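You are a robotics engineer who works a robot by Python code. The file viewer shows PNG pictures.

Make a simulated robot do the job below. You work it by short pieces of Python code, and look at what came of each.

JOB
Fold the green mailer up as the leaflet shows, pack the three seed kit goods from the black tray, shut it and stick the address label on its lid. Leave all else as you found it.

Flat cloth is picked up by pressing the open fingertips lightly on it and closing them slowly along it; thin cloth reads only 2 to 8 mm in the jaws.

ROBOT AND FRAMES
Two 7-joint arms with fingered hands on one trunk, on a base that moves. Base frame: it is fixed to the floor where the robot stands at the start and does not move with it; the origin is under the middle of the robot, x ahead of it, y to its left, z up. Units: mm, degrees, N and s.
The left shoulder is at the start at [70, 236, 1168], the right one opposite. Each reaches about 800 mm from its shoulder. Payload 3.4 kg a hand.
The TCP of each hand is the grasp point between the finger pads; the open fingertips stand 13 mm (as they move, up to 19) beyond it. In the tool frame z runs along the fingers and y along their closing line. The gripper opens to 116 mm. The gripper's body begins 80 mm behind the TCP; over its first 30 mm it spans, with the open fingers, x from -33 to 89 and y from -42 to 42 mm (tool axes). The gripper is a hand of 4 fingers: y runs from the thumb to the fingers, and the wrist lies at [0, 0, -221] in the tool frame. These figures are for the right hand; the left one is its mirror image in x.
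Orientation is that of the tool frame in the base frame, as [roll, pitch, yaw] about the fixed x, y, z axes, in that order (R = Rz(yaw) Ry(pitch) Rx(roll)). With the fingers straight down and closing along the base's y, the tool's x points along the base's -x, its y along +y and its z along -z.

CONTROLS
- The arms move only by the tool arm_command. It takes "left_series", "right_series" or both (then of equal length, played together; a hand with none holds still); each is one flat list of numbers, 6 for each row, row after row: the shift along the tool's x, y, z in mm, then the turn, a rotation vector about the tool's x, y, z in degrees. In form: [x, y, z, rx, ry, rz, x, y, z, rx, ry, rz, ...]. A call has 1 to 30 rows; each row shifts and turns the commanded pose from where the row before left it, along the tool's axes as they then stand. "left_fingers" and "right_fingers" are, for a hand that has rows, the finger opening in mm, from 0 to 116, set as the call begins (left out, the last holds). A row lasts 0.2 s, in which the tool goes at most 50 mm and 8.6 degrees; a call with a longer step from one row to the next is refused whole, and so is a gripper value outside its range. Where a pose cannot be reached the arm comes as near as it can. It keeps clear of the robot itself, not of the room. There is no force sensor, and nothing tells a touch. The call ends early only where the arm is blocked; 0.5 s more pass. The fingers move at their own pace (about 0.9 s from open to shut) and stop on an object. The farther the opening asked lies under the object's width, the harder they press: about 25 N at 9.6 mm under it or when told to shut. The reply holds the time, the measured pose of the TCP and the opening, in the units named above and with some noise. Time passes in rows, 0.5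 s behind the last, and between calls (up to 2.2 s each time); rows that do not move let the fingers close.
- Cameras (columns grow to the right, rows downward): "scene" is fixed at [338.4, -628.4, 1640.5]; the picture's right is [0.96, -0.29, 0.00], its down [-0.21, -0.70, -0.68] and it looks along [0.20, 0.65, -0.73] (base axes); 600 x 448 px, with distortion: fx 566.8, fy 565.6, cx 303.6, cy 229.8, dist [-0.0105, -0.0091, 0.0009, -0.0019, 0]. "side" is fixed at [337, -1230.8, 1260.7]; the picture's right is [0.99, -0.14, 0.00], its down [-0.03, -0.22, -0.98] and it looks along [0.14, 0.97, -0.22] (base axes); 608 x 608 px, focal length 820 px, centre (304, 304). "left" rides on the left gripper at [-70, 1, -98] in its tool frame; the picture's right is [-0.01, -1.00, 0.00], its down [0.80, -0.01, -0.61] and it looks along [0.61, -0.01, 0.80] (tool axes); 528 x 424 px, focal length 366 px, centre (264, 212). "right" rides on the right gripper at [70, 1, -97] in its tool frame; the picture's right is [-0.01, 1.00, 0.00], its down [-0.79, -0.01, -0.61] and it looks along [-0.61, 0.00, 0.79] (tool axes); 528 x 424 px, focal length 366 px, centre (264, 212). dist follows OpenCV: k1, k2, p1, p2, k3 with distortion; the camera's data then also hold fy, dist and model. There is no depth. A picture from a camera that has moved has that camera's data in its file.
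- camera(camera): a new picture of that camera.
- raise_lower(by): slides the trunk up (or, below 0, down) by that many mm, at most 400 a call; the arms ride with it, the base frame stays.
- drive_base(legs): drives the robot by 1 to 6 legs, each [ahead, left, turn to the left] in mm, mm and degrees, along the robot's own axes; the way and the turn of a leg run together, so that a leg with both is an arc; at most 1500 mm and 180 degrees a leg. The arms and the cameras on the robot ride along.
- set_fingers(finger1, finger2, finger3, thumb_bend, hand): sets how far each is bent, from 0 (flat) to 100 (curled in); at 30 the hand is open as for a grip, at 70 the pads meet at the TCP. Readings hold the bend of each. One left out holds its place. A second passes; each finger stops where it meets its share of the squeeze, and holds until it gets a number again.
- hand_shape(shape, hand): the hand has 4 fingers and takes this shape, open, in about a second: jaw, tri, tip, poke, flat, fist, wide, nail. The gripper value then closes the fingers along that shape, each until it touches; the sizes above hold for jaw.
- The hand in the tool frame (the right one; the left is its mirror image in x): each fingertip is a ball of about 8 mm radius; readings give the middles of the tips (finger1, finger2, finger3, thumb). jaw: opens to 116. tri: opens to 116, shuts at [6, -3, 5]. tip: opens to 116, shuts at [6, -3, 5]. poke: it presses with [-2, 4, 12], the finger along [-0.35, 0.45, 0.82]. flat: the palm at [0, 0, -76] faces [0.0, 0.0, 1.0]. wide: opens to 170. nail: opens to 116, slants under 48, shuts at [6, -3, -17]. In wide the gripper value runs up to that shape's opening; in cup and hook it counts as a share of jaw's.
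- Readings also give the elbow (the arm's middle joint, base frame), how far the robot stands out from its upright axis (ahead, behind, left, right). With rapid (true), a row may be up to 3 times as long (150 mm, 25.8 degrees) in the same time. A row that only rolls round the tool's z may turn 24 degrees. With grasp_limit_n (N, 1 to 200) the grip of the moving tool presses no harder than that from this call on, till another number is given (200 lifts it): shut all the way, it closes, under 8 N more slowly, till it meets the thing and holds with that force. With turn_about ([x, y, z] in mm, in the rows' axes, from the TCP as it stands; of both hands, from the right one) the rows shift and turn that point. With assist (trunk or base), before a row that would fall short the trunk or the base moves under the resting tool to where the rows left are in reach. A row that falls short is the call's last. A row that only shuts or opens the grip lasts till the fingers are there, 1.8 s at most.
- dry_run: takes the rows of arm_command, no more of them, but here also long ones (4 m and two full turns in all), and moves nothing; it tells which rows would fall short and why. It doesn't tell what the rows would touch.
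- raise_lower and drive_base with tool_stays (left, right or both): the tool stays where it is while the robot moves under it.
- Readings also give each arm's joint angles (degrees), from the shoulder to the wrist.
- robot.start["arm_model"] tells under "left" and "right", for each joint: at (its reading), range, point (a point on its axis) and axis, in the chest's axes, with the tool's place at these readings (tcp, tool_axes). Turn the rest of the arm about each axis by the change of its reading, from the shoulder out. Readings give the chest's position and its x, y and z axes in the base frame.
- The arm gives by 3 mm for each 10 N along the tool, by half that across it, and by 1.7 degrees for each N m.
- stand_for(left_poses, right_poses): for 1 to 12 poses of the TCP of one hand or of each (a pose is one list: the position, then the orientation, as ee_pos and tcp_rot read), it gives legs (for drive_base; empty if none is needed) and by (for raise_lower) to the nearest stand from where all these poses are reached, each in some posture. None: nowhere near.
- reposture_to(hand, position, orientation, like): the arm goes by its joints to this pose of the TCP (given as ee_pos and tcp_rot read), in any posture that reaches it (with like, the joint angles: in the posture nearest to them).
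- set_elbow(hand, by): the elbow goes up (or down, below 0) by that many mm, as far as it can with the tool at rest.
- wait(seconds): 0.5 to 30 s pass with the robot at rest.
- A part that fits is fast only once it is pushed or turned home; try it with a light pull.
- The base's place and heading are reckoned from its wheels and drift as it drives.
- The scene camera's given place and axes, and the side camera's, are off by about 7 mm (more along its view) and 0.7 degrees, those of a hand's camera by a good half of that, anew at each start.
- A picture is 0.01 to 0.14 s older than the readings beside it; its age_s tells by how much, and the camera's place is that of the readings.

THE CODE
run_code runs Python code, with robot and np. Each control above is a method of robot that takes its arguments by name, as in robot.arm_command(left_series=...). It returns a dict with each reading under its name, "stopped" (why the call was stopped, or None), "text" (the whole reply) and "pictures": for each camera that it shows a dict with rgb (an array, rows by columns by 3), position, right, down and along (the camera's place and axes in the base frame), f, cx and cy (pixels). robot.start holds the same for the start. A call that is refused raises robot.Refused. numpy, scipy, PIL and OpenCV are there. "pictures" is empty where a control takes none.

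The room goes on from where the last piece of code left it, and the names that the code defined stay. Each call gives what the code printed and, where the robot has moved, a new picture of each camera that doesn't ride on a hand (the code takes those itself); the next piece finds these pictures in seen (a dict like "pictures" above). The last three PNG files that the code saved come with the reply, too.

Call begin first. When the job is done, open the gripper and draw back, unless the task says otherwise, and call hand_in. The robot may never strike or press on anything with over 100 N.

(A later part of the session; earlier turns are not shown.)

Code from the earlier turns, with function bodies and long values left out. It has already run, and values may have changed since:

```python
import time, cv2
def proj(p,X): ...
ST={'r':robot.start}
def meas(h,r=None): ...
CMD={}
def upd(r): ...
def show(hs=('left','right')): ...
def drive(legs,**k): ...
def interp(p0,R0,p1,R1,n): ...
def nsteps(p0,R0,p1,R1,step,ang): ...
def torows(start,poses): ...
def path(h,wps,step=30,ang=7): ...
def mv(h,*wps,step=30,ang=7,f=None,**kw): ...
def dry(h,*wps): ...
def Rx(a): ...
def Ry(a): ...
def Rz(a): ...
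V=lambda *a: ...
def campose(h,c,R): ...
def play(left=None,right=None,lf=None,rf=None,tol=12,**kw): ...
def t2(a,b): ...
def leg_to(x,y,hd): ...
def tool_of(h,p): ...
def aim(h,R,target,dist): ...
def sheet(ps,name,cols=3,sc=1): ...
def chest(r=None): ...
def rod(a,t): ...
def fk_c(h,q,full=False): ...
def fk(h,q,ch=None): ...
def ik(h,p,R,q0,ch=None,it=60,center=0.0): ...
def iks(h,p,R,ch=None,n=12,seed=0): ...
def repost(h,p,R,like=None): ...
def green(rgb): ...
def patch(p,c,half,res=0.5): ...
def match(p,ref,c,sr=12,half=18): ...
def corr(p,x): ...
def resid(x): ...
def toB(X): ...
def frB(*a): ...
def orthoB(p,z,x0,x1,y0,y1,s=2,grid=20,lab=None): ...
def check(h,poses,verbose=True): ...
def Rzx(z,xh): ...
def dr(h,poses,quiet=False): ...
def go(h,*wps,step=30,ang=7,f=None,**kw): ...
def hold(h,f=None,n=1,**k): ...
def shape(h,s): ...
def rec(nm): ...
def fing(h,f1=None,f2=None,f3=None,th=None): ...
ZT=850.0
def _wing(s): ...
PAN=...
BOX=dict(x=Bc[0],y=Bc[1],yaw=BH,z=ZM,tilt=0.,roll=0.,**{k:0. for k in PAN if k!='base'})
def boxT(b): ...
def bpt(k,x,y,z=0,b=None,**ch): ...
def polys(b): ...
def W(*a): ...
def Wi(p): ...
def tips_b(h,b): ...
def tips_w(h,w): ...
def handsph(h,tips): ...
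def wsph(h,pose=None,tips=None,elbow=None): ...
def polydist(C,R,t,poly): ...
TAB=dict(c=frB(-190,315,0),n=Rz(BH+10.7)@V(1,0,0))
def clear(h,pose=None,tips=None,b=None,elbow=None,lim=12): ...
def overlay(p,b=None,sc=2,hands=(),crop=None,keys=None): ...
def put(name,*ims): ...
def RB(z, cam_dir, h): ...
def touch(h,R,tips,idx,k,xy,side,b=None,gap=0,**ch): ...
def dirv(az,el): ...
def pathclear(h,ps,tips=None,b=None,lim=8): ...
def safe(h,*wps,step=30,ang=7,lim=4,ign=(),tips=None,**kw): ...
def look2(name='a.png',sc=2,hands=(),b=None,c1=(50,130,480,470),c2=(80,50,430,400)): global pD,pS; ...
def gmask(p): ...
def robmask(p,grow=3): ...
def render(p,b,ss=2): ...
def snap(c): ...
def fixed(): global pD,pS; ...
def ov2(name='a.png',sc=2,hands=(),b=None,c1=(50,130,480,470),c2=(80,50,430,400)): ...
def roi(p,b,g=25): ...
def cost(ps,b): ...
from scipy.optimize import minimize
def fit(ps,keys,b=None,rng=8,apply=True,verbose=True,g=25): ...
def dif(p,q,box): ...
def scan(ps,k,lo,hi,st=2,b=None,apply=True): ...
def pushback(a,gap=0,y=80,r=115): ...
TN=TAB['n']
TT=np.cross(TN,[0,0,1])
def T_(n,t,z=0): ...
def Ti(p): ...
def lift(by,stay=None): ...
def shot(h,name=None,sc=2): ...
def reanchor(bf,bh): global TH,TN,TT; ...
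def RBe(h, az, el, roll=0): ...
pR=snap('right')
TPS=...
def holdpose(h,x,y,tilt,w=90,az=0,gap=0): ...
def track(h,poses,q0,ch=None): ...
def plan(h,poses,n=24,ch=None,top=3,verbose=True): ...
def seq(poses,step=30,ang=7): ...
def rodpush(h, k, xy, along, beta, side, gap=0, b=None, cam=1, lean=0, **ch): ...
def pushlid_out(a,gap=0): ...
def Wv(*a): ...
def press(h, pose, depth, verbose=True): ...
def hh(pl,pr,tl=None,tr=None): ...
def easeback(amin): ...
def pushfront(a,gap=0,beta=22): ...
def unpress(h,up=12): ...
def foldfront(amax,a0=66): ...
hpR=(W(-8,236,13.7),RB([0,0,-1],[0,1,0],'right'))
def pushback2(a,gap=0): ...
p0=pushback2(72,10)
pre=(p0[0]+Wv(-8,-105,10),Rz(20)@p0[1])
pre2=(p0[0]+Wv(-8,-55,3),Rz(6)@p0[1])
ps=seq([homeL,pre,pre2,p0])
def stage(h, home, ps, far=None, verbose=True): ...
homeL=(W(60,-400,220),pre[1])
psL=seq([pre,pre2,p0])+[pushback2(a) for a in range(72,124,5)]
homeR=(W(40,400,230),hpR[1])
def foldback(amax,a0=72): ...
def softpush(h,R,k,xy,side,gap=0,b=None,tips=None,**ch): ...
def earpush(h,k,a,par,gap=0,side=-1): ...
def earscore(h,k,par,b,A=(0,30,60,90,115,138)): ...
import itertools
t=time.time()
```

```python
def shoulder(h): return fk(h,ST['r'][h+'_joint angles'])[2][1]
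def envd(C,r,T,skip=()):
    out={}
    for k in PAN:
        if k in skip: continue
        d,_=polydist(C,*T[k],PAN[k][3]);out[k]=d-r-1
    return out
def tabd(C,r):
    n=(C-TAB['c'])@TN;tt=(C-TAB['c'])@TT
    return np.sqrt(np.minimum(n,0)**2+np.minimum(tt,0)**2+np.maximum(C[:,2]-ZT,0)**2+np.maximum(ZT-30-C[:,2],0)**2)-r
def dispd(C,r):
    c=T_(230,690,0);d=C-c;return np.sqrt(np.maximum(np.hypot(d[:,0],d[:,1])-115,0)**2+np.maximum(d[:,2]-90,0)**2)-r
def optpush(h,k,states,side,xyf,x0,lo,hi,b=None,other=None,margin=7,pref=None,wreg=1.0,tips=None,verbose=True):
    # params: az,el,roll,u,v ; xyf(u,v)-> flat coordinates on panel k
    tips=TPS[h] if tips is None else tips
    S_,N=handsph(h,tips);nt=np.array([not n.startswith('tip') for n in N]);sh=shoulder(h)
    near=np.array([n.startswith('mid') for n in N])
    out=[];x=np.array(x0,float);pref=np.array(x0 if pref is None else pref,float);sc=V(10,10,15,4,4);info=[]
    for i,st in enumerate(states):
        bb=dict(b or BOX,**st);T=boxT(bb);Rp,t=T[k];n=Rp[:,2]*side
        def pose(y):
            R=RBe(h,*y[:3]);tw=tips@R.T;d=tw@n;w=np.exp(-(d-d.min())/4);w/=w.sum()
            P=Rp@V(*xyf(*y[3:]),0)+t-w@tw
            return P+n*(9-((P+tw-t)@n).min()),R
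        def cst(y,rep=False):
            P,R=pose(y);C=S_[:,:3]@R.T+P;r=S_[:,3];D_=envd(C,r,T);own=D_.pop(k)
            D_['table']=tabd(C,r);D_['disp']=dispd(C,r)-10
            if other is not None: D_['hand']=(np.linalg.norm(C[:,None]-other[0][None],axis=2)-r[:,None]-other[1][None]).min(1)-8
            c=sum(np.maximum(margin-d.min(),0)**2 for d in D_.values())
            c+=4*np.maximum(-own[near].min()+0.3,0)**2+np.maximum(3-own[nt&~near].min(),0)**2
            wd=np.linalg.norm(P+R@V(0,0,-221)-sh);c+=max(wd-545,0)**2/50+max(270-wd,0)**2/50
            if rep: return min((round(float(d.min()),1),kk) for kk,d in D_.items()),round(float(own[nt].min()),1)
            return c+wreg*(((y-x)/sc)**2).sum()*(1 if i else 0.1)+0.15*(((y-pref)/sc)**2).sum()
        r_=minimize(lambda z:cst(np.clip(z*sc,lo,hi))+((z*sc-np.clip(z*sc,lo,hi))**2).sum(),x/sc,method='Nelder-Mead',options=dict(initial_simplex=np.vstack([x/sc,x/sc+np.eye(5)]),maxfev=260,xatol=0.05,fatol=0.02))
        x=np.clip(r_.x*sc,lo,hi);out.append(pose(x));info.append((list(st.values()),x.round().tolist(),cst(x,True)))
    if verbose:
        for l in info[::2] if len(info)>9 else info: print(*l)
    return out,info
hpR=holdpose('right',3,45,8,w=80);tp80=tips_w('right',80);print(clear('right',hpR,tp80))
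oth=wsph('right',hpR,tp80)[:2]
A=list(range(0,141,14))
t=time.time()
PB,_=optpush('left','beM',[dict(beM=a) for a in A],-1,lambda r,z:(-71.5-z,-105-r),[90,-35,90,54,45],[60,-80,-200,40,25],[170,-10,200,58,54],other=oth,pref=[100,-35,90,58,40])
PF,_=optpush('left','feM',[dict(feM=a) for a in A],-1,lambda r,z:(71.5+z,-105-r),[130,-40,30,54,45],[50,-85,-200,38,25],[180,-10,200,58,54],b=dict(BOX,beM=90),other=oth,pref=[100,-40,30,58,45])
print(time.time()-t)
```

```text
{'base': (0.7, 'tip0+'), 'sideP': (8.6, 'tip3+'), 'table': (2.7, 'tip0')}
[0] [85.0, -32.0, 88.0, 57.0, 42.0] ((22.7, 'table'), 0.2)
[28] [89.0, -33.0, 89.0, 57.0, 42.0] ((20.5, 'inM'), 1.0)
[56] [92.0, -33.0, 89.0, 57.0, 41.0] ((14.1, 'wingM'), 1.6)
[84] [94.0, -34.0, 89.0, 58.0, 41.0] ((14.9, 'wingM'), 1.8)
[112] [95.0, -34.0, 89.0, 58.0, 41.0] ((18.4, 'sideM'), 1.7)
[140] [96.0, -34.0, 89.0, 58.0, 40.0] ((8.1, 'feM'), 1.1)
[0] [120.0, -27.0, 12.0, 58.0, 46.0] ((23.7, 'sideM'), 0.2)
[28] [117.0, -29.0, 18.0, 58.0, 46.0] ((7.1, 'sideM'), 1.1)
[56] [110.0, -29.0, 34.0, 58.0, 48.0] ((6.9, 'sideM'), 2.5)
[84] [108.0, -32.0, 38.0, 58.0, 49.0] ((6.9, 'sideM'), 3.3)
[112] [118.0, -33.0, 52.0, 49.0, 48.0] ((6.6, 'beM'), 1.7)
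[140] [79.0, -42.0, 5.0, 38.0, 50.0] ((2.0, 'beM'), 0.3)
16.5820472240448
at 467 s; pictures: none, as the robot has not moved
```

```python
A2=[0,28,56,84,100,115,128,140]
for x0 in ([110,-60,0,52,50],[60,-70,0,52,50],[90,-50,90,50,50]):
    print('front second',x0)
    optpush('left','feM',[dict(feM=a) for a in A2[3:]],-1,lambda r,z:(71.5+z,-105-r),x0,[0,-89,-200,40,25],[200,-10,200,58,58],b=dict(BOX,beM=90),other=oth,margin=6)
for x0 in ([100,-45,0,50,50],[110,-50,90,50,50],[130,-55,45,50,50]):
    print('back second',x0)
    optpush('left','beM',[dict(beM=a) for a in A2[3:]],-1,lambda r,z:(-71.5-z,-105-r),x0,[0,-89,-200,40,25],[200,-10,200,58,58],b=dict(BOX,feM=90),other=oth,margin=6)
```

```text
front second [110, -60, 0, 52, 50]
[84] [110.0, -60.0, 0.0, 52.0, 50.0] ((13.6, 'front'), 1.3)
[100] [107.0, -53.0, -1.0, 47.0, 50.0] ((5.6, 'beM'), 0.7)
[115] [99.0, -59.0, 30.0, 45.0, 52.0] ((5.6, 'beM'), 1.3)
[128] [89.0, -51.0, 18.0, 40.0, 51.0] ((5.1, 'front'), 0.7)
[140] [70.0, -50.0, -12.0, 40.0, 58.0] ((4.7, 'beM'), -0.2)
front second [60, -70, 0, 52, 50]
[84] [66.0, -65.0, -10.0, 52.0, 50.0] ((8.3, 'beM'), 0.3)
[100] [79.0, -61.0, -34.0, 46.0, 50.0] ((5.4, 'beM'), 0.3)
[115] [83.0, -50.0, -40.0, 40.0, 49.0] ((5.5, 'beM'), 0.0)
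[128] [88.0, -39.0, -26.0, 40.0, 52.0] ((-0.7, 'beM'), -0.7)
[140] [72.0, -48.0, -11.0, 42.0, 58.0] ((3.5, 'beM'), -0.3)
front second [90, -50, 90, 50, 50]
[84] [90.0, -49.0, 91.0, 50.0, 50.0] ((11.3, 'beM'), 0.3)
[100] [100.0, -51.0, 74.0, 49.0, 50.0] ((5.8, 'beM'), 0.3)
[115] [116.0, -49.0, 55.0, 48.0, 50.0] ((5.6, 'beM'), 1.6)
[128] [98.0, -52.0, 31.0, 40.0, 47.0] ((3.8, 'front'), 0.6)
[140] [70.0, -50.0, -12.0, 40.0, 58.0] ((4.6, 'beM'), -0.1)
back second [100, -45, 0, 50, 50]
[84] [100.0, -45.0, 0.0, 50.0, 50.0] ((13.4, 'feM'), 2.1)
[100] [99.0, -46.0, -12.0, 46.0, 53.0] ((5.6, 'feM'), 2.7)
[115] [100.0, -47.0, -12.0, 46.0, 53.0] ((6.0, 'feM'), 2.7)
[128] [105.0, -54.0, 6.0, 47.0, 53.0] ((5.4, 'feM'), 0.6)
[140] [117.0, -52.0, 26.0, 45.0, 56.0] ((4.7, 'feM'), -0.0)
back second [110, -50, 90, 50, 50]
[84] [110.0, -47.0, 94.0, 51.0, 50.0] ((6.0, 'wingM'), 0.3)
[100] [112.0, -47.0, 91.0, 50.0, 50.0] ((5.9, 'feM'), 0.3)
[115] [125.0, -45.0, 88.0, 41.0, 49.0] ((5.2, 'feM'), 0.6)
[128] [137.0, -49.0, 87.0, 40.0, 45.0] ((-4.9, 'feM'), 0.2)
[140] [153.0, -56.0, 64.0, 43.0, 50.0] ((5.4, 'feM'), 0.0)
back second [130, -55, 45, 50, 50]
[84] [130.0, -55.0, 45.0, 50.0, 50.0] ((10.9, 'feM'), 1.4)
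[100] [121.0, -55.0, 63.0, 47.0, 50.0] ((5.7, 'feM'), 0.5)
[115] [127.0, -44.0, 87.0, 41.0, 49.0] ((5.3, 'feM'), 0.8)
[128] [143.0, -39.0, 97.0, 40.0, 42.0] ((-4.2, 'feM'), 1.1)
[140] [129.0, -47.0, 116.0, 42.0, 44.0] ((-7.2, 'feM'), 0.9)
at 467 s; pictures: none, as the robot has not moved
```

```python
hold('right',80,1)
safe('right',CMD['right'][0]+V(0,0,115),(W(25,170,165),RB([0,0,-1],[1,1,0],'right')),(hpR[0]+Wv(20,0,130),hpR[1]),(hpR[0]+V(0,0,12),hpR[1]))
press('right',hpR,8);show(['right'])
oth=wsph('right')[:2]
A=list(range(0,136,9))
PF,inf=optpush('left','feM',[dict(feM=a) for a in A],-1,lambda r,z:(71.5+z,-105-r),[125,-45,0,54,48],[50,-85,-200,38,25],[180,-10,200,56,52],other=oth,pref=[100,-45,0,56,48])
def gapped(pose,k,gap,side=-1,b=None,**ch): return (pose[0]+boxT(dict(b or BOX,**ch))[k][0][:,2]*side*gap,pose[1])
pre=gapped(PF[0],'feM',25);home=(pre[0]+Wv(20,-130,110),pre[1]);print(Wi(home[0]))
stage('left',home,seq([pre]+PF),far=W(40,-400,220))
```

```text
right hand would fall short: row 22 (row 22: joint 3, 7 at its end (1 is at the shoulder); short by 22.0 mm and 1.0 degrees; another posture of the arm reaches the last pose; with assist the robot looks for a place from which the rows are in reach)
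Traceback (most recent call last):
  File "code73", line 3, in <module>
    safe('right',CMD['right'][0]+V(0,0,115),(W(25,170,165),RB([0,0,-1],[1,1,0],'right')),(hpR[0]+Wv(20,0,130),hpR[1]),(hpR[0]+V(0,0,12),hpR[1]))
    ~~~~^^^^^^^^^^^^^^^^^^^^^^^^^^^^^^^^^^^^^^^^^^^^^^^^^^^^^^^^^^^^^^^^^^^^^^^^^^^^^^^^^^^^^^^^^^^^^^^^^^^^^^^^^^^^^^^^^^^^^^^^^^^^^^^^^^^^^^^^
  File "code31", line 11, in safe
    if not dr(h,ps): raise RuntimeError('dry run failed')
                     ^^^^^^^^^^^^^^^^^^^^^^^^^^^^^^^^^^^^
RuntimeError: dry run failed
at 468 s; pictures: scene, side
```

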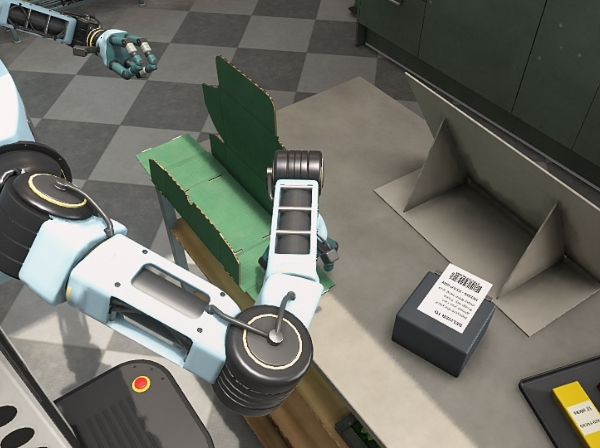

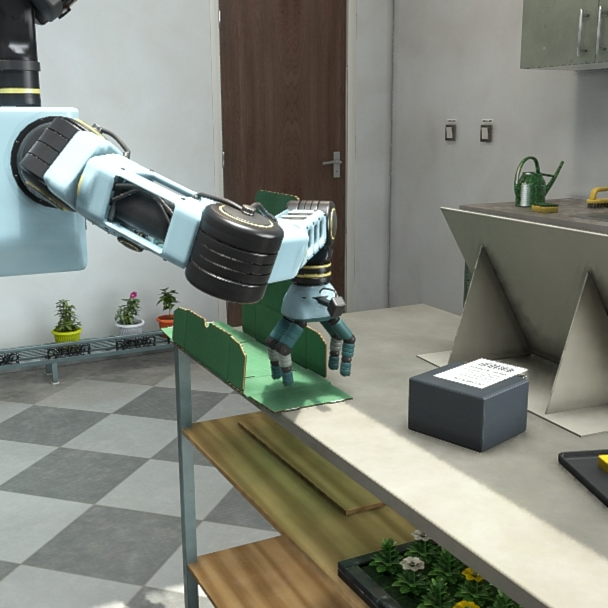

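```python
def gapped(pose,k,gap,side=-1,b=None,**ch): return (pose[0]+boxT(dict(b or BOX,**ch))[k][0][:,2]*side*gap,pose[1])
hold('right',70,1)
hpR=holdpose('right',-3,40,0,w=70,az=35);print(clear('right',hpR,tips_w('right',70),lim=20))
safe('right',CMD['right'][0]+V(0,0,115),(W(15,170,165),None),(hpR[0]+Wv(5,0,120),hpR[1]),(hpR[0]+V(0,0,12),hpR[1]))
press('right',hpR,7);show(['right'])
oth=wsph('right')[:2]
A=list(range(0,136,9))
PF,inf=optpush('left','feM',[dict(feM=a) for a in A],-1,lambda r,z:(71.5+z,-105-r),[125,-45,0,54,48],[50,-85,-200,38,25],[180,-10,200,56,52],other=oth,pref=[100,-45,0,56,48])
pre=gapped(PF[0],'feM',25);home=(pre[0]+Wv(-20,-130,110),pre[1]);print(Wi(home[0]))
stage('left',home,seq([pre]+PF),far=W(40,-400,220))
```

```text
{'base': (0.7, 'tip0+'), 'front': (12.1, 'prox0+'), 'back': (9.8, 'prox2+'), 'lid': (11.4, 'wrist+'), 'tuck': (8.9, 'wrist+'), 'sideP': (14.7, 'tip3+'), 'table': (2.7, 'tip0')}
right press err [-0.9  0.7  7.5] tips [[42.0, 4.0], [42.0, 5.0], [-43.0, 5.0], [-43.0, 4.0]]
right pos [423.4 126.  866.3] rot [-180.     0.3 -127.4] err [ 1.1 -0.4  7.5] ang 0.3 w 68.9 J [  67.   28.  -87.  105. -112.   88.  132.] elb [ 423. -180. 1110.]
[0] [129.0, -24.0, -14.0, 56.0, 47.0] ((16.9, 'sideM'), 0.1)
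[18] [122.0, -31.0, -12.0, 55.0, 48.0] ((7.0, 'sideM'), 1.2)
[36] [117.0, -36.0, -8.0, 56.0, 49.0] ((7.0, 'sideM'), 2.1)
[54] [114.0, -38.0, -6.0, 56.0, 49.0] ((7.0, 'sideM'), 3.2)
[72] [111.0, -40.0, -4.0, 56.0, 49.0] ((7.0, 'sideM'), 3.3)
[90] [109.0, -41.0, -3.0, 56.0, 49.0] ((7.1, 'sideM'), 2.0)
[108] [107.0, -42.0, -3.0, 56.0, 49.0] ((7.2, 'front'), 0.5)
[126] [92.0, -39.0, 8.0, 56.0, 50.0] ((6.8, 'front'), 0.6)
[  96.2 -293.4  146. ]
left direct
at 478 s; pictures: scene, side
```

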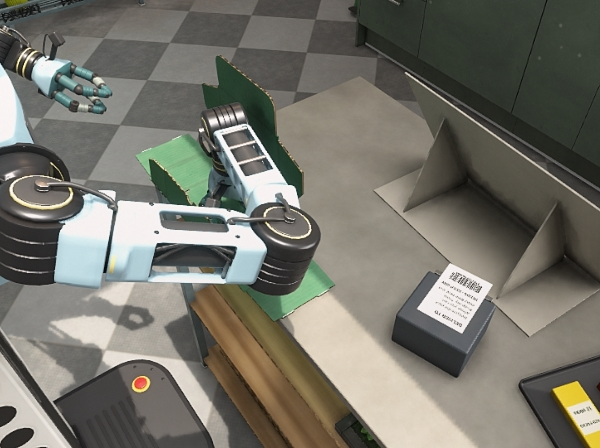

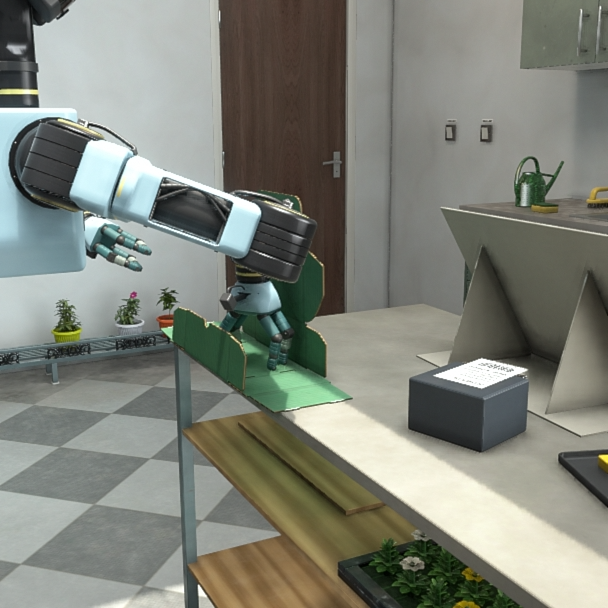

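```python
safe('left',(pre[0]+Wv(0,-20,50),pre[1]),pre)
ps=path('left',[PF[0]],step=8)+seq(PF[:8],step=10)[1:];assert dr('left',ps);play(left=ps)
pa=snap('left')
ps=seq(PF[7:],step=10)[1:];assert dr('left',ps);play(left=ps);show(['left']);print(np.array(ST['r']['left_fingertips']).round().tolist())
pb=snap('left')
put('a.png',overlay(pa,dict(BOX,feM=63),1.5,keys=('feM','front','base')),overlay(pb,dict(BOX,feM=135),1.5,keys=('feM','front','base')))
```

```text
left hand would fall short: row 4, 5 (row 4: joint 4 at its end (1 is at the shoulder); short by 27.0 mm and 0.0 degrees; another posture of the arm reaches the last pose; with assist the robot looks for a place from which the rows are in reach)
Traceback (most recent call last):
  File "code75", line 2, in <module>
    safe('left',(pre[0]+Wv(0,-20,50),pre[1]),pre)
    ~~~~^^^^^^^^^^^^^^^^^^^^^^^^^^^^^^^^^^^^^^^^^
  File "code31", line 11, in safe
    if not dr(h,ps): raise RuntimeError('dry run failed')
                     ^^^^^^^^^^^^^^^^^^^^^^^^^^^^^^^^^^^^
RuntimeError: dry run failed
at 478 s; pictures: scene, side
```

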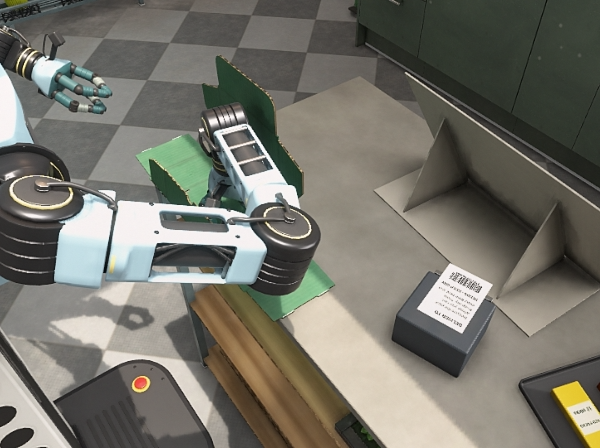

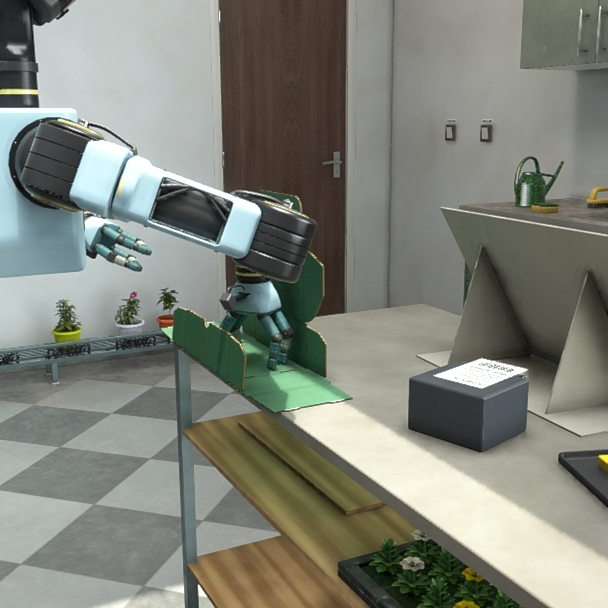

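```python
safe('left',(pre[0]+Wv(-5,-80,15),pre[1]),pre)
ps=path('left',[PF[0]],step=8)+seq(PF[:8],step=10)[1:];assert dr('left',ps);play(left=ps)
pa=snap('left')
ps=seq(PF[7:],step=10)[1:];assert dr('left',ps);play(left=ps);show(['left']);print(np.array(ST['r']['left_fingertips']).round().tolist())
pb=snap('left')
put('a.png',overlay(pa,dict(BOX,feM=63),1.5,keys=('feM','front','base')),overlay(pb,dict(BOX,feM=135),1.5,keys=('feM','front','base')))
```

```text
left pos [369.7 239.8 887. ] rot [163.7  50.7  81.9] err [ 0.1 -1.9  1.8] ang 0.2 w 0.0 J [-65. 147.  19. 111.  35.  31. 112.] elb [ 196.  498. 1282.]
[[-19.0, 6.0, 5.0], [19.0, 2.0, 5.0], [19.0, -7.0, 4.0], [-19.0, -2.0, 3.0]]
at 488 s; pictures: scene, side, a.png
```

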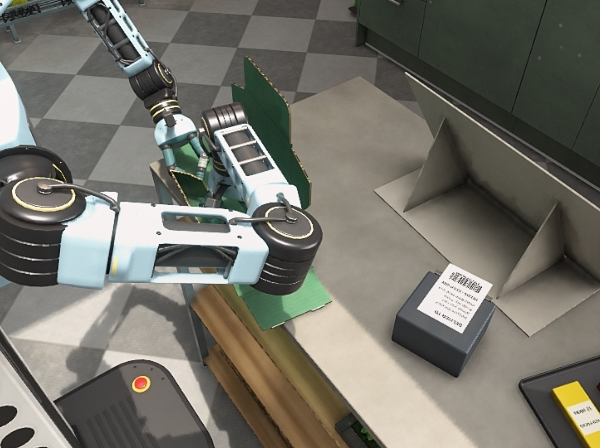

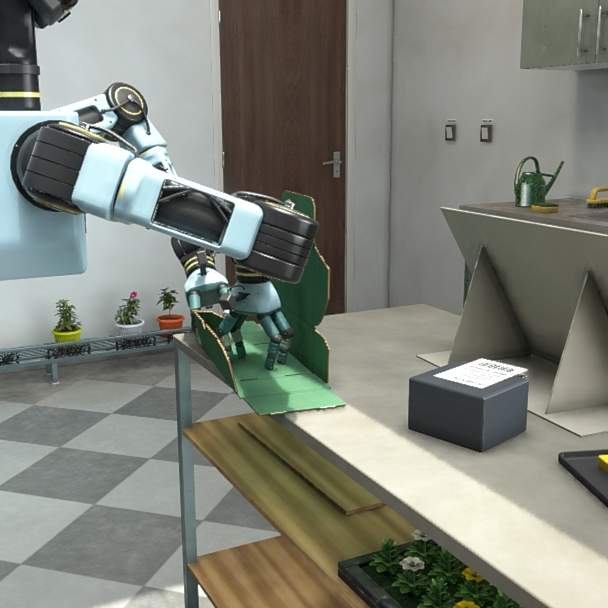

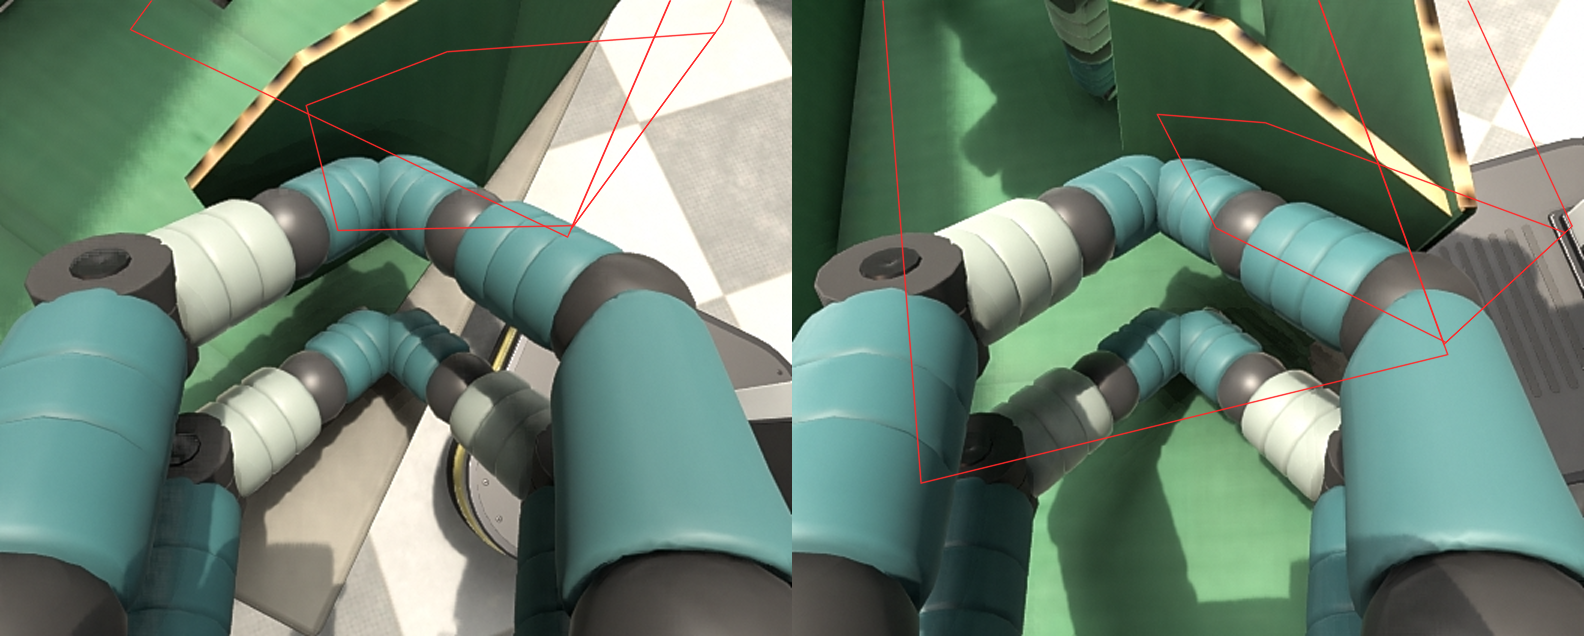

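```python
ps=seq(PF[::-1][:9],step=10)[1:];play(left=ps)
mv('left',CMD['left'][0]+Wv(0,-50,20))
BOX.update(feM=85,yaw=BOX['yaw']-10);fit(fixed(),['x','y','yaw','back','front'],rng=6);print(Ti(W(0,0,0)))
tl=aim('left',RBe('left',100,-55),W(0,-70,30),300)
print(Wi(tl[0]),pathclear('left',path('left',[tl])),hh(tl,meas('right')),dr('left',path('left',[tl])))
ov2(c1=(100,100,480,470),c2=(80,30,450,400));show()
```

```text
{'x': 427.7, 'y': 152.1, 'yaw': -171.2, 'back': 88.9, 'front': 95.3} 735
[ 71.  245.4   0. ]
left hand would fall short: row 6, 7, 8 (row 6: joint 2, 7 at its end (1 is at the shoulder); short by 25.0 mm and 3.0 degrees; another posture of the arm reaches the last pose; with assist the robot looks for a place from which the rows are in reach)
[ -1.  -58.6 209.3] {} 7.1 False
left pos [319.1 348.6 904.8] rot [-174.    50.3  137.8] err [1.1 1.6 0.3] ang 0.2 w 0.0 J [-38. 123. -10. 128.  42.  19. 120.] elb [  61.  551. 1301.]
right pos [423.1 126.4 865.5] rot [ 179.8    0.2 -127.3] err [ 0.8 -0.   6.7] ang 0.3 w 62.2 J [  68.   28.  -87.  105. -111.   88.  132.] elb [ 420. -178. 1111.]
at 491 s; pictures: scene, side, a.png
```

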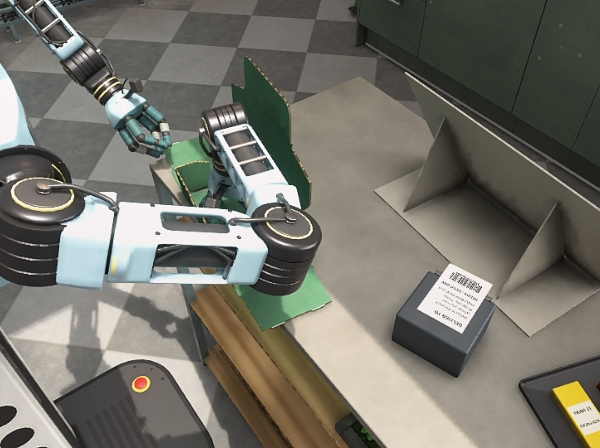

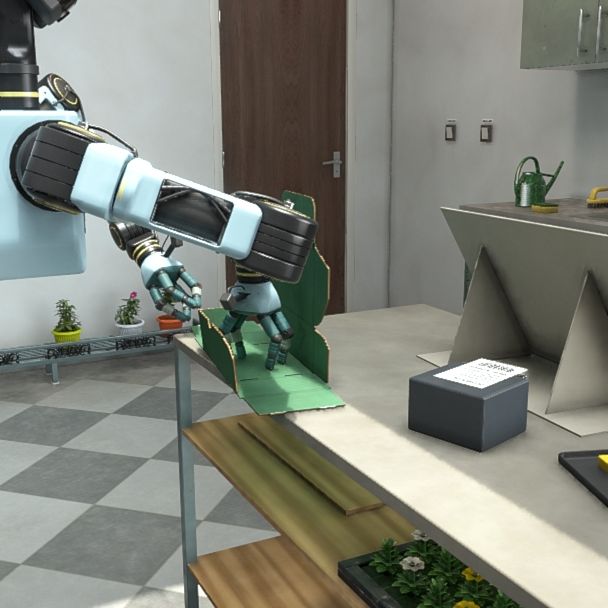

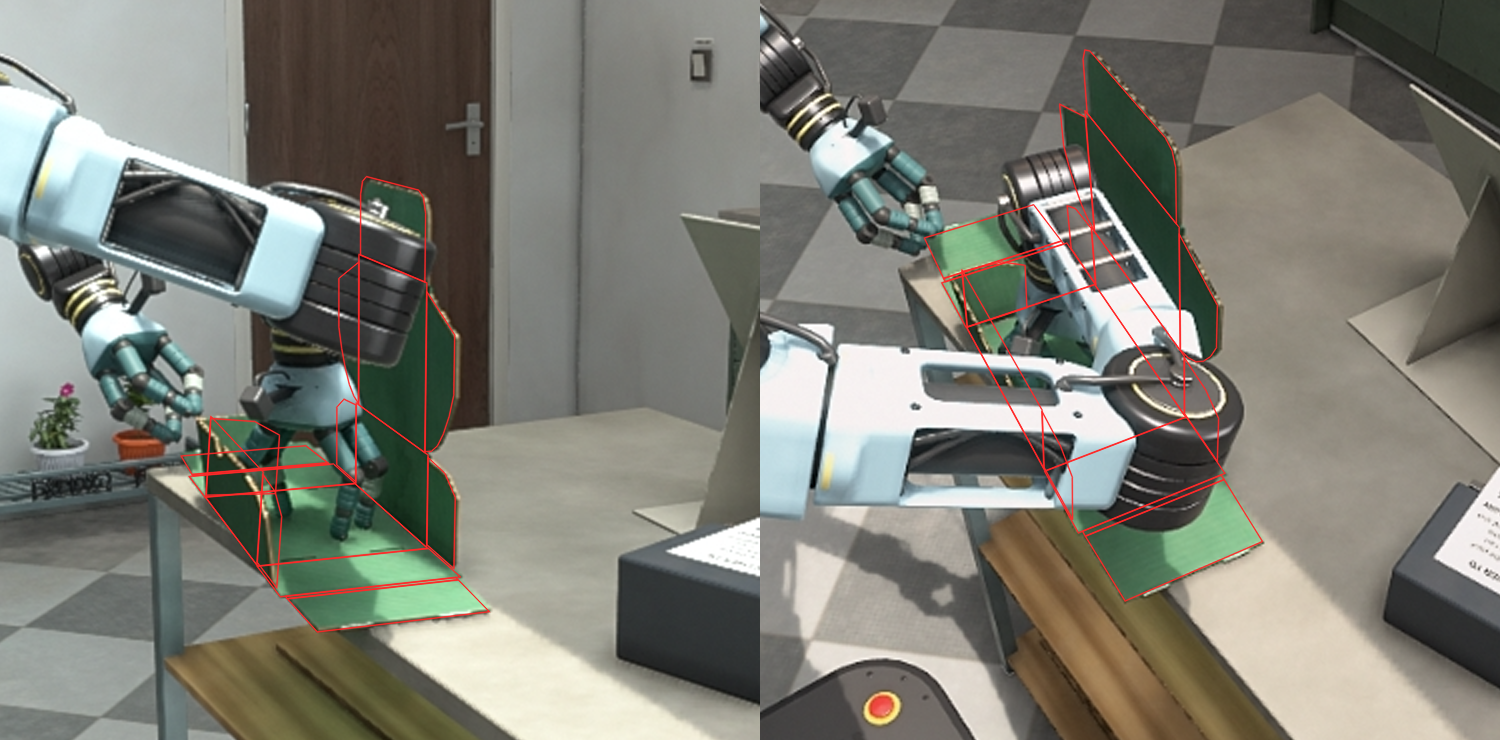

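```python
unpress('right',15)
mv('right',CMD['right'][0]+V(0,0,120)+Wv(10,0,0))
safe('right',W(60,300,200))
safe('left',W(0,-360,200))
shape('right','wide')
tr=aim('right',RBe('right',235,-50),W(10,0,30),360);print(Wi(tr[0]))
stage('right',(W(20,380,230),tr[1]),[tr],far=None)
safe('right',tr);pR=snap('right')
def edgemask(p):
    f=p['rgb'].astype(np.float32)+6
    return cv2.GaussianBlur(np.clip((f[...,0]/f[...,1]-0.8)/0.2,0,1),(0,0),0.8)
def edgescan(ps,k,lo,hi,b=None,edges=None,apply=True):
    b=dict(b or BOX);A=np.arange(lo,hi+.1,0.5);sc=[]
    poly=np.array(PAN[k][3],float)
    edges=edges or {'fe':[(1,2),(2,3)],'be':[(1,2),(2,3)],'fr':[(1,2)],'ba':[(1,2)],'in':[(1,2)],'si':[(0,1),(2,3)],'wi':[(2,3),(3,4),(4,5),(5,6),(6,7)],'tu':[(3,4)],'li':[(1,2)]}[k[:2]]
    F=np.vstack([poly[i]+(poly[j]-poly[i])*np.linspace(0,1,max(3,int(np.linalg.norm(poly[j]-poly[i])/2)))[:,None] for i,j in edges]);F=np.c_[F,np.zeros(len(F))]
    for p in ps:
        if 'em' not in p: e=edgemask(p);p['em']=(e-cv2.GaussianBlur(e,(0,0),4))*(1-p['rm'])
    for a in A:
        R,t=boxT(dict(b,**{k:a}))[k];X=F@R.T+t;s=0
        for p in ps:
            uv=proj(p,X).astype(np.float32);s+=cv2.remap(p['em'],uv[:,0][None],uv[:,1][None],cv2.INTER_LINEAR).mean()
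        sc.append(s)
    a=float(A[int(np.argmax(sc))]);print(k,a,round(float(max(sc)),2),end='; ')
    if apply: BOX[k]=a
    return a
fit([pR],['x','y','yaw','back'],rng=2)
edgescan([pR],'front',80,100);edgescan([pR],'feM',60,120)
put('a.png',overlay(pR,None,2.2))
```

```text
[ 15.2   5.7 270.3]
right no posture
Traceback (most recent call last):
  File "code78", line 8, in <module>
    stage('right',(W(20,380,230),tr[1]),[tr],far=None)
    ~~~~~^^^^^^^^^^^^^^^^^^^^^^^^^^^^^^^^^^^^^^^^^^^^^
  File "code68", line 8, in stage
    assert o
           ^
AssertionError
at 500 s; pictures: scene, side
```

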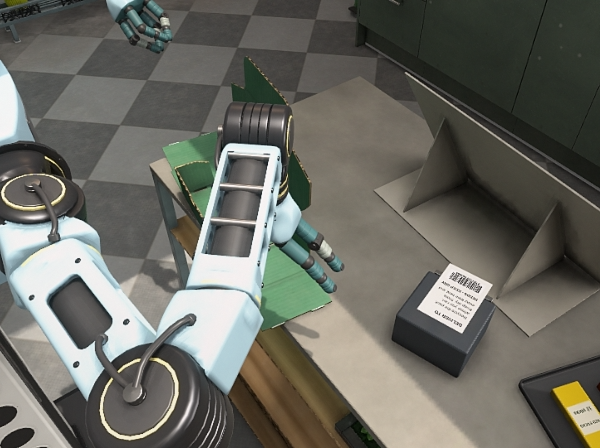

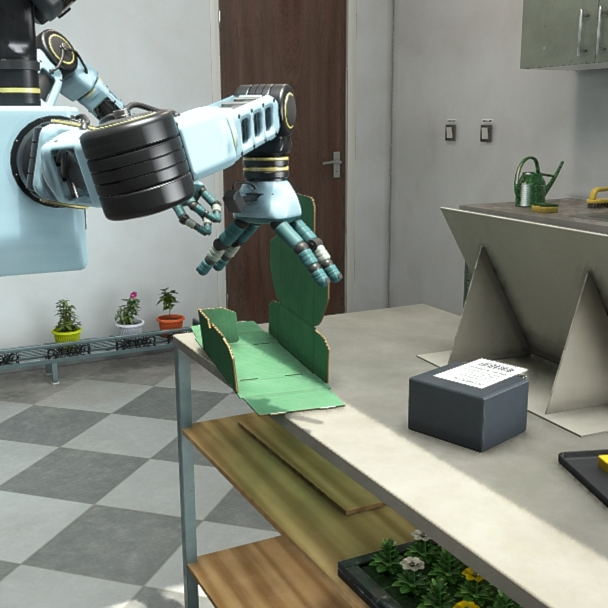

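```python
drive([[-50,0,0]])
tr=(W(110,70,215),RB([0,0,-1],[1,0.55,0],'right'))
safe('right',tr,lim=15);pR=snap('right')
def edgemask(p):
    f=p['rgb'].astype(np.float32)+6
    return cv2.GaussianBlur(np.clip((f[...,0]/f[...,1]-0.8)/0.2,0,1),(0,0),0.8)
def edgescan(ps,k,lo,hi,b=None,edges=None,apply=True):
    b=dict(b or BOX);A=np.arange(lo,hi+.1,0.5);sc=[]
    poly=np.array(PAN[k][3],float)
    edges=edges or {'fe':[(1,2),(2,3)],'be':[(1,2),(2,3)],'fr':[(1,2)],'ba':[(1,2)],'in':[(1,2)],'si':[(0,1),(2,3)],'wi':[(2,3),(3,4),(4,5),(5,6),(6,7)],'tu':[(3,4)],'li':[(1,2)]}[k[:2]]
    F=np.vstack([poly[i]+(poly[j]-poly[i])*np.linspace(0,1,max(3,int(np.linalg.norm(poly[j]-poly[i])/2)))[:,None] for i,j in edges]);F=np.c_[F,np.zeros(len(F))]
    for p in ps:
        if 'em' not in p: e=edgemask(p);p['em']=(e-cv2.GaussianBlur(e,(0,0),4))*(1-p['rm'])
    for a in A:
        R,t=boxT(dict(b,**{k:a}))[k];X=F@R.T+t;s=0
        for p in ps:
            uv=proj(p,X).astype(np.float32);s+=cv2.remap(p['em'],uv[:,0][None],uv[:,1][None],cv2.INTER_LINEAR).mean()
        sc.append(s)
    a=float(A[int(np.argmax(sc))]);print(k,a,round(float(max(sc)),2),end='; ')
    if apply: BOX[k]=a
    return a
bf=fit(fixed(),['x','y','yaw','back'],rng=2,apply=False)
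bh=fit([pR],['x','y','yaw'],b=bf,rng=2)
edgescan([pR],'front',80,100);edgescan([pR],'feM',60,120)
put('a.png',overlay(pR,None,2.2));show()
```

```text
base [-15.7, 35.1, 17.5] [511.0, 263.0, 550.0, 577.0]
{'x': 428.3, 'y': 152.1, 'yaw': -171.4, 'back': 89.0} 1007
{'x': 427.8, 'y': 151.9, 'yaw': -171.3} 8118
front 85.0 0.43; feM 91.5 0.58; left pos [ 326.1  494.8 1050.6] rot [-173.9   50.2  137.8] err [ 0.1 -0.8  0.4] ang 0.2 w 0.0 J [-22. 138. -21. 100.  26.  57. 154.] elb [  14.  491. 1382.]
right pos [ 327.9   64.3 1064.6] rot [-179.6    0.1 -142.2] err [-1.8 -1.7 -1.4] ang 0.4 w 167.6 J [ 96.  36. -80. 125. -79.  99. 159.] elb [ 385. -230. 1237.]
at 504 s; pictures: scene, side, a.png
```

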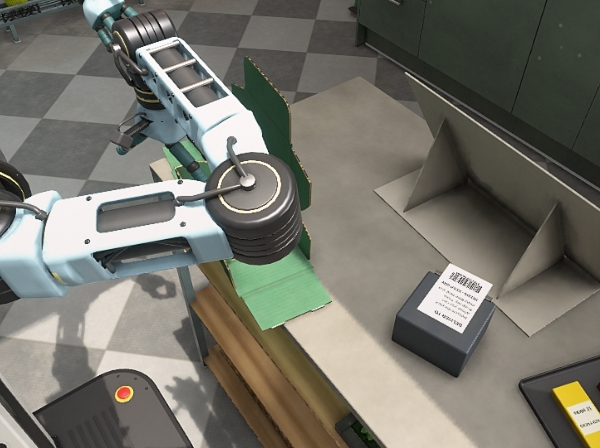

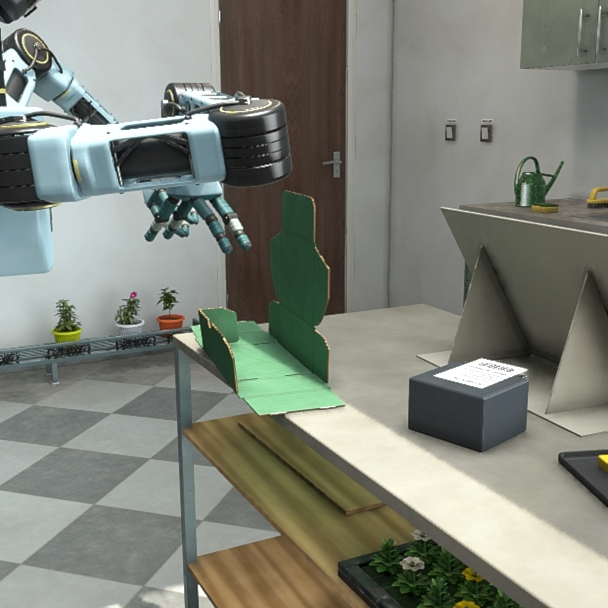

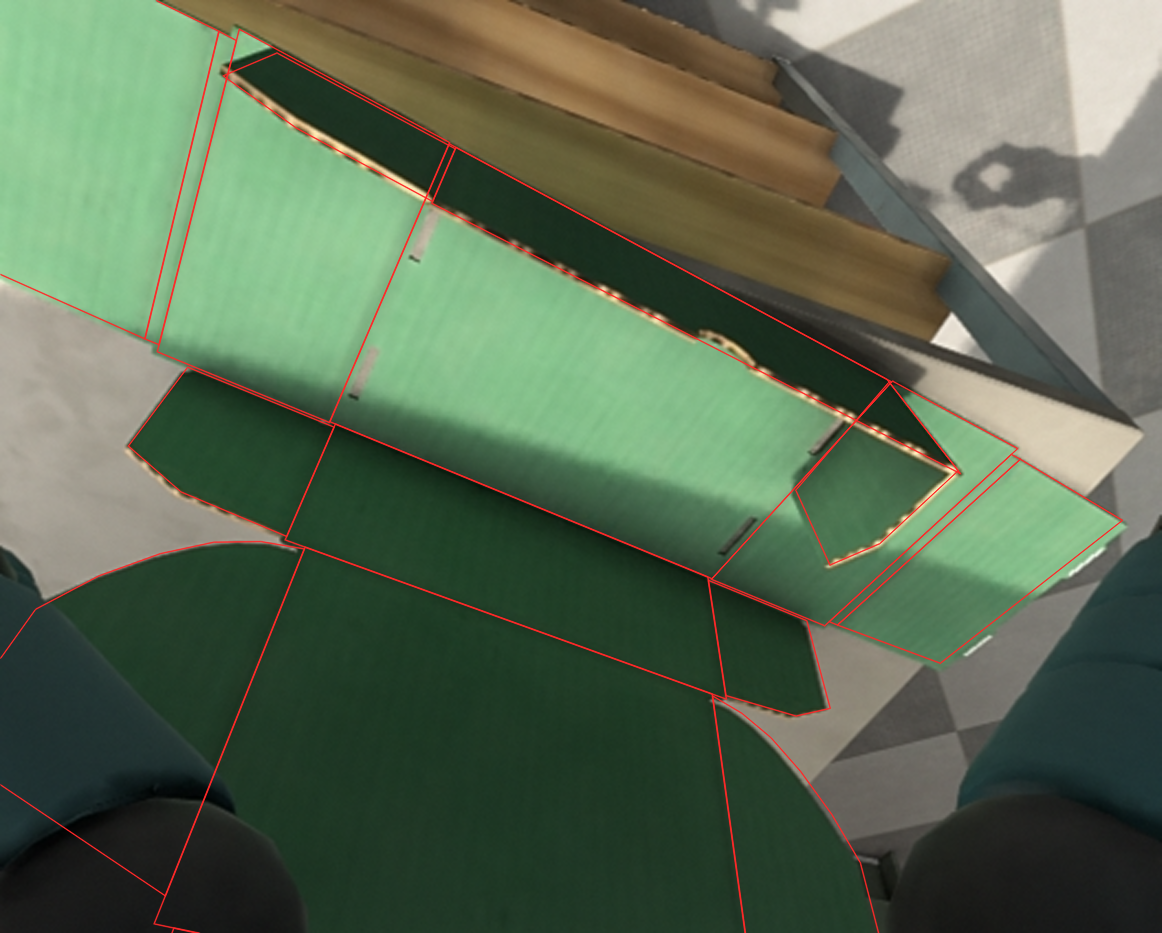

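```python
safe('right',W(90,380,230));shape('right','jaw');hold('right',116,1)
hpR=holdpose('right',6,22,0,w=116);tp116=tips_w('right',116);print(clear('right',hpR,tp116,lim=20))
homeR=(W(70,400,230),hpR[1]);psR=seq([(hpR[0]+Wv(20,120,130),hpR[1]),(hpR[0]+Wv(5,0,120),hpR[1]),hpR])
stage('right',homeR,psR)
safe('right',*psR[:1],(hpR[0]+Wv(5,0,120),hpR[1]),(hpR[0]+V(0,0,12),hpR[1]));press('right',hpR,12);show(['right'])
oth=wsph('right')[:2]
A=list(range(0,136,9))
PB,inf=optpush('left','beM',[dict(beM=a) for a in A],-1,lambda r,z:(-71.5-z,-105-r),[90,-35,0,54,45],[60,-85,-30,44,25],[180,-10,30,56,56],other=oth,pref=[100,-47,0,52,50],margin=6)
pre=gapped(PB[0],'beM',12);pre0=(pre[0]+Wv(0,-50,10),pre[1]);home=(pre[0]+Wv(110,-200,130),pre[1]);print(Wi(home[0]))
print(pathclear('left',seq([home,pre0,pre],8)))
o=plan('left',seq([home,pre0,pre])+PB)
```

```text
{'base': (0.7, 'tip0+'), 'lid': (18.8, 'pod+'), 'sideP': (13.0, 'tip2+'), 'table': (2.7, 'tip0')}
right direct
right press err [ 0.8 -0.1  9.2] tips [[65.0, 5.0], [65.0, 5.0], [-68.0, 4.0], [-68.0, 4.0]]
right pos [424.4 129.3 862.9] rot [ 179.7    0.3 -171.3] err [-0.8  0.   9.2] ang 0.4 w 115.9 J [  76.   23.  -94.   92. -104.   80.  169.] elb [ 384. -168. 1140.]
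[0] [83.0, -40.0, -6.0, 56.0, 56.0] ((12.6, 'wingM'), -2.2)
[18] [91.0, -32.0, -10.0, 56.0, 56.0] ((22.5, 'wingM'), -0.9)
[36] [97.0, -24.0, -11.0, 56.0, 56.0] ((25.6, 'sideM'), 0.2)
[54] [97.0, -27.0, -12.0, 55.0, 55.0] ((16.2, 'sideM'), 0.2)
[72] [98.0, -32.0, -9.0, 55.0, 54.0] ((13.2, 'sideM'), 1.7)
[90] [98.0, -36.0, -7.0, 54.0, 53.0] ((13.6, 'sideM'), 3.0)
[108] [89.0, -35.0, -1.0, 50.0, 53.0] ((5.7, 'feM'), 2.5)
[126] [85.0, -33.0, -11.0, 46.0, 53.0] ((5.8, 'feM'), 0.8)
[  10.4 -363.1  188.7]
{'beM': (6.4, 'mid2-', 35)}
left no posture
at 518 s; pictures: scene, side
```

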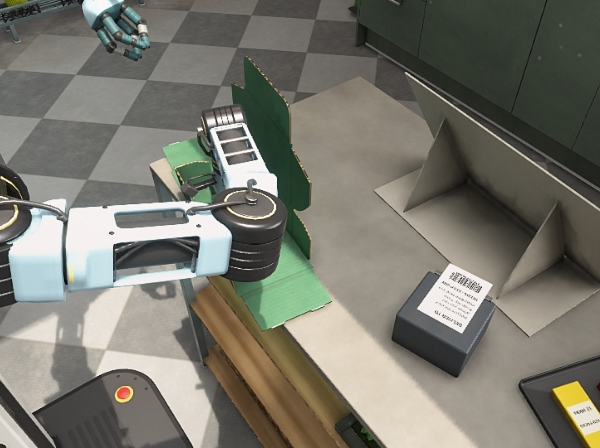

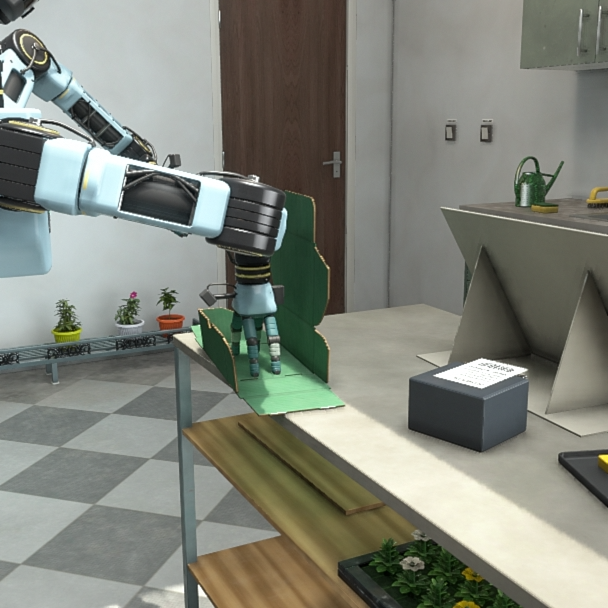

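```python
unpress('right',15);mv('right',CMD['right'][0]+V(0,0,110));safe('right',CMD['right'][0]-TN*90)
safe('left',CMD['left'][0]-TN*40)
drive([[55,0,0]])
safe('right',(hpR[0]+Wv(5,0,120),hpR[1]),(hpR[0]+V(0,0,12),hpR[1]));press('right',hpR,12);show(['right'])
oth=wsph('right')[:2]
PB1,inf=optpush('left','beM',[dict(beM=a) for a in A[::-1]],-1,lambda r,z:(-71.5-z,-105-r),[105,-50,10,46,53],[60,-85,-100,44,25],[180,-10,100,56,56],other=oth,pref=[100,-35,70,54,48],margin=6)
PB=PB1[::-1]
pre=gapped(PB[0],'beM',12);pre0=(pre[0]+Wv(0,-45,10),pre[1]);home=(pre[0]+Wv(130,-180,130),pre[1]);print(Wi(home[0]))
print(pathclear('left',seq([home,pre0,pre],8)))
o=plan('left',seq([home,pre0,pre])+PB)
```

```text
base [30.8, 49.7, 17.5] [467.0, 263.0, 548.0, 332.0]
right press err [-2.7  1.1  9.3] tips [[68.0, 5.0], [66.0, 4.0], [-67.0, 5.0], [-67.0, 3.0]]
right pos [428.  128.6 863. ] rot [-179.9    0.3 -171.2] err [ 2.8 -0.7  9.3] ang 0.3 w 115.5 J [ 119.   -1. -145.  104.  -59.   35.  172.] elb [ 406.  -58. 1322.]
[135] [108.0, -54.0, 12.0, 49.0, 54.0] ((5.9, 'feM'), 0.2)
[117] [114.0, -58.0, 3.0, 51.0, 55.0] ((5.9, 'feM'), 2.1)
[99] [112.0, -58.0, 4.0, 48.0, 56.0] ((5.9, 'feM'), 1.8)
[81] [109.0, -52.0, 20.0, 50.0, 54.0] ((11.9, 'wingM'), 1.7)
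[63] [107.0, -48.0, 32.0, 51.0, 52.0] ((11.5, 'wingM'), 1.0)
[45] [103.0, -44.0, 43.0, 52.0, 51.0] ((11.5, 'wingM'), 0.2)
[27] [95.0, -41.0, 59.0, 52.0, 51.0] ((10.4, 'wingM'), 0.2)
[9] [87.0, -39.0, 75.0, 52.0, 50.0] ((11.6, 'wingM'), 0.2)
[  17.1 -339.6  179.9]
{}
left     5 16 [ 90.  69. -98.  75. 142. -94. -95.] [ 102.   43. -130.  107.  118.  -25.   36.] [ 292. -468.  355.] [ 192. -407.  387.]
left     4 15 [  63.   67.  -61.   75.  130. -100.  -88.] [ 39.  44. -53. 107.  77. -65.  43.] [ 294. -465.  314.] [ 260. -401.  205.]
at 530 s; pictures: scene, side
```

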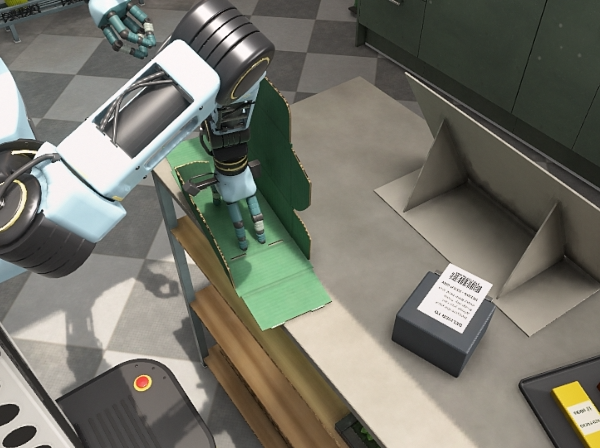

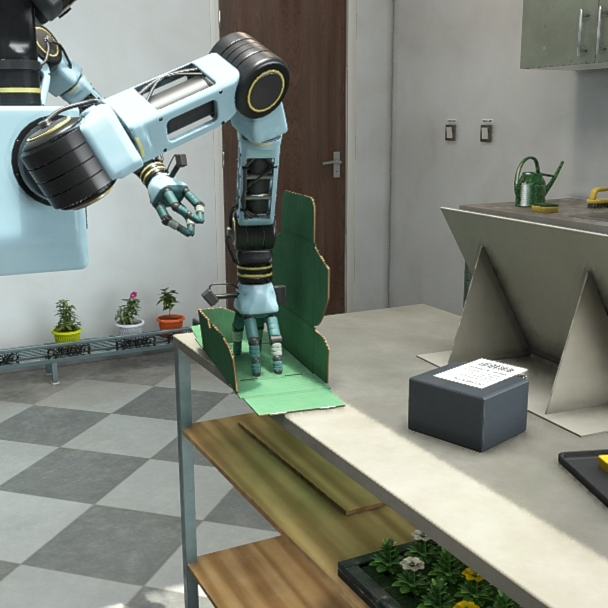

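```python
stage('left',home,seq([pre0,pre])+PB,far=W(30,-400,220))
safe('left',pre0,pre)
ps=path('left',[PB[0]],step=6)+seq(PB[:7],step=10)[1:];assert dr('left',ps);play(left=ps)
b1=fit(fixed(),['x','y','yaw','back'],b=dict(BOX,beM=54),rng=2,apply=False);pa=snap('left')
put('a.png',overlay(pa,b1,1.5,keys=('beM','back','base','feM')),overlay(pS,b1,2,crop=(100,50,400,380)))
```

```text
left     5 16 [ 90.  69. -98.  75. 142. -94. -95.] [ 102.   43. -130.  107.  118.  -25.   36.] [ 292. -468.  355.] [ 192. -407.  387.]
left pos [ 359.4  484.9 1031.5] rot [128.8   5.7   6. ] err [0. 0. 0.] ang 0.0 w 0.0 J [ 83.  71. -88.  77. 139. -94. -93.] elb [  64.  571. 1197.]
{'x': 427.8, 'y': 152.0, 'yaw': -171.1, 'back': 93.8} 1037
at 543 s; pictures: scene, side, a.png
```

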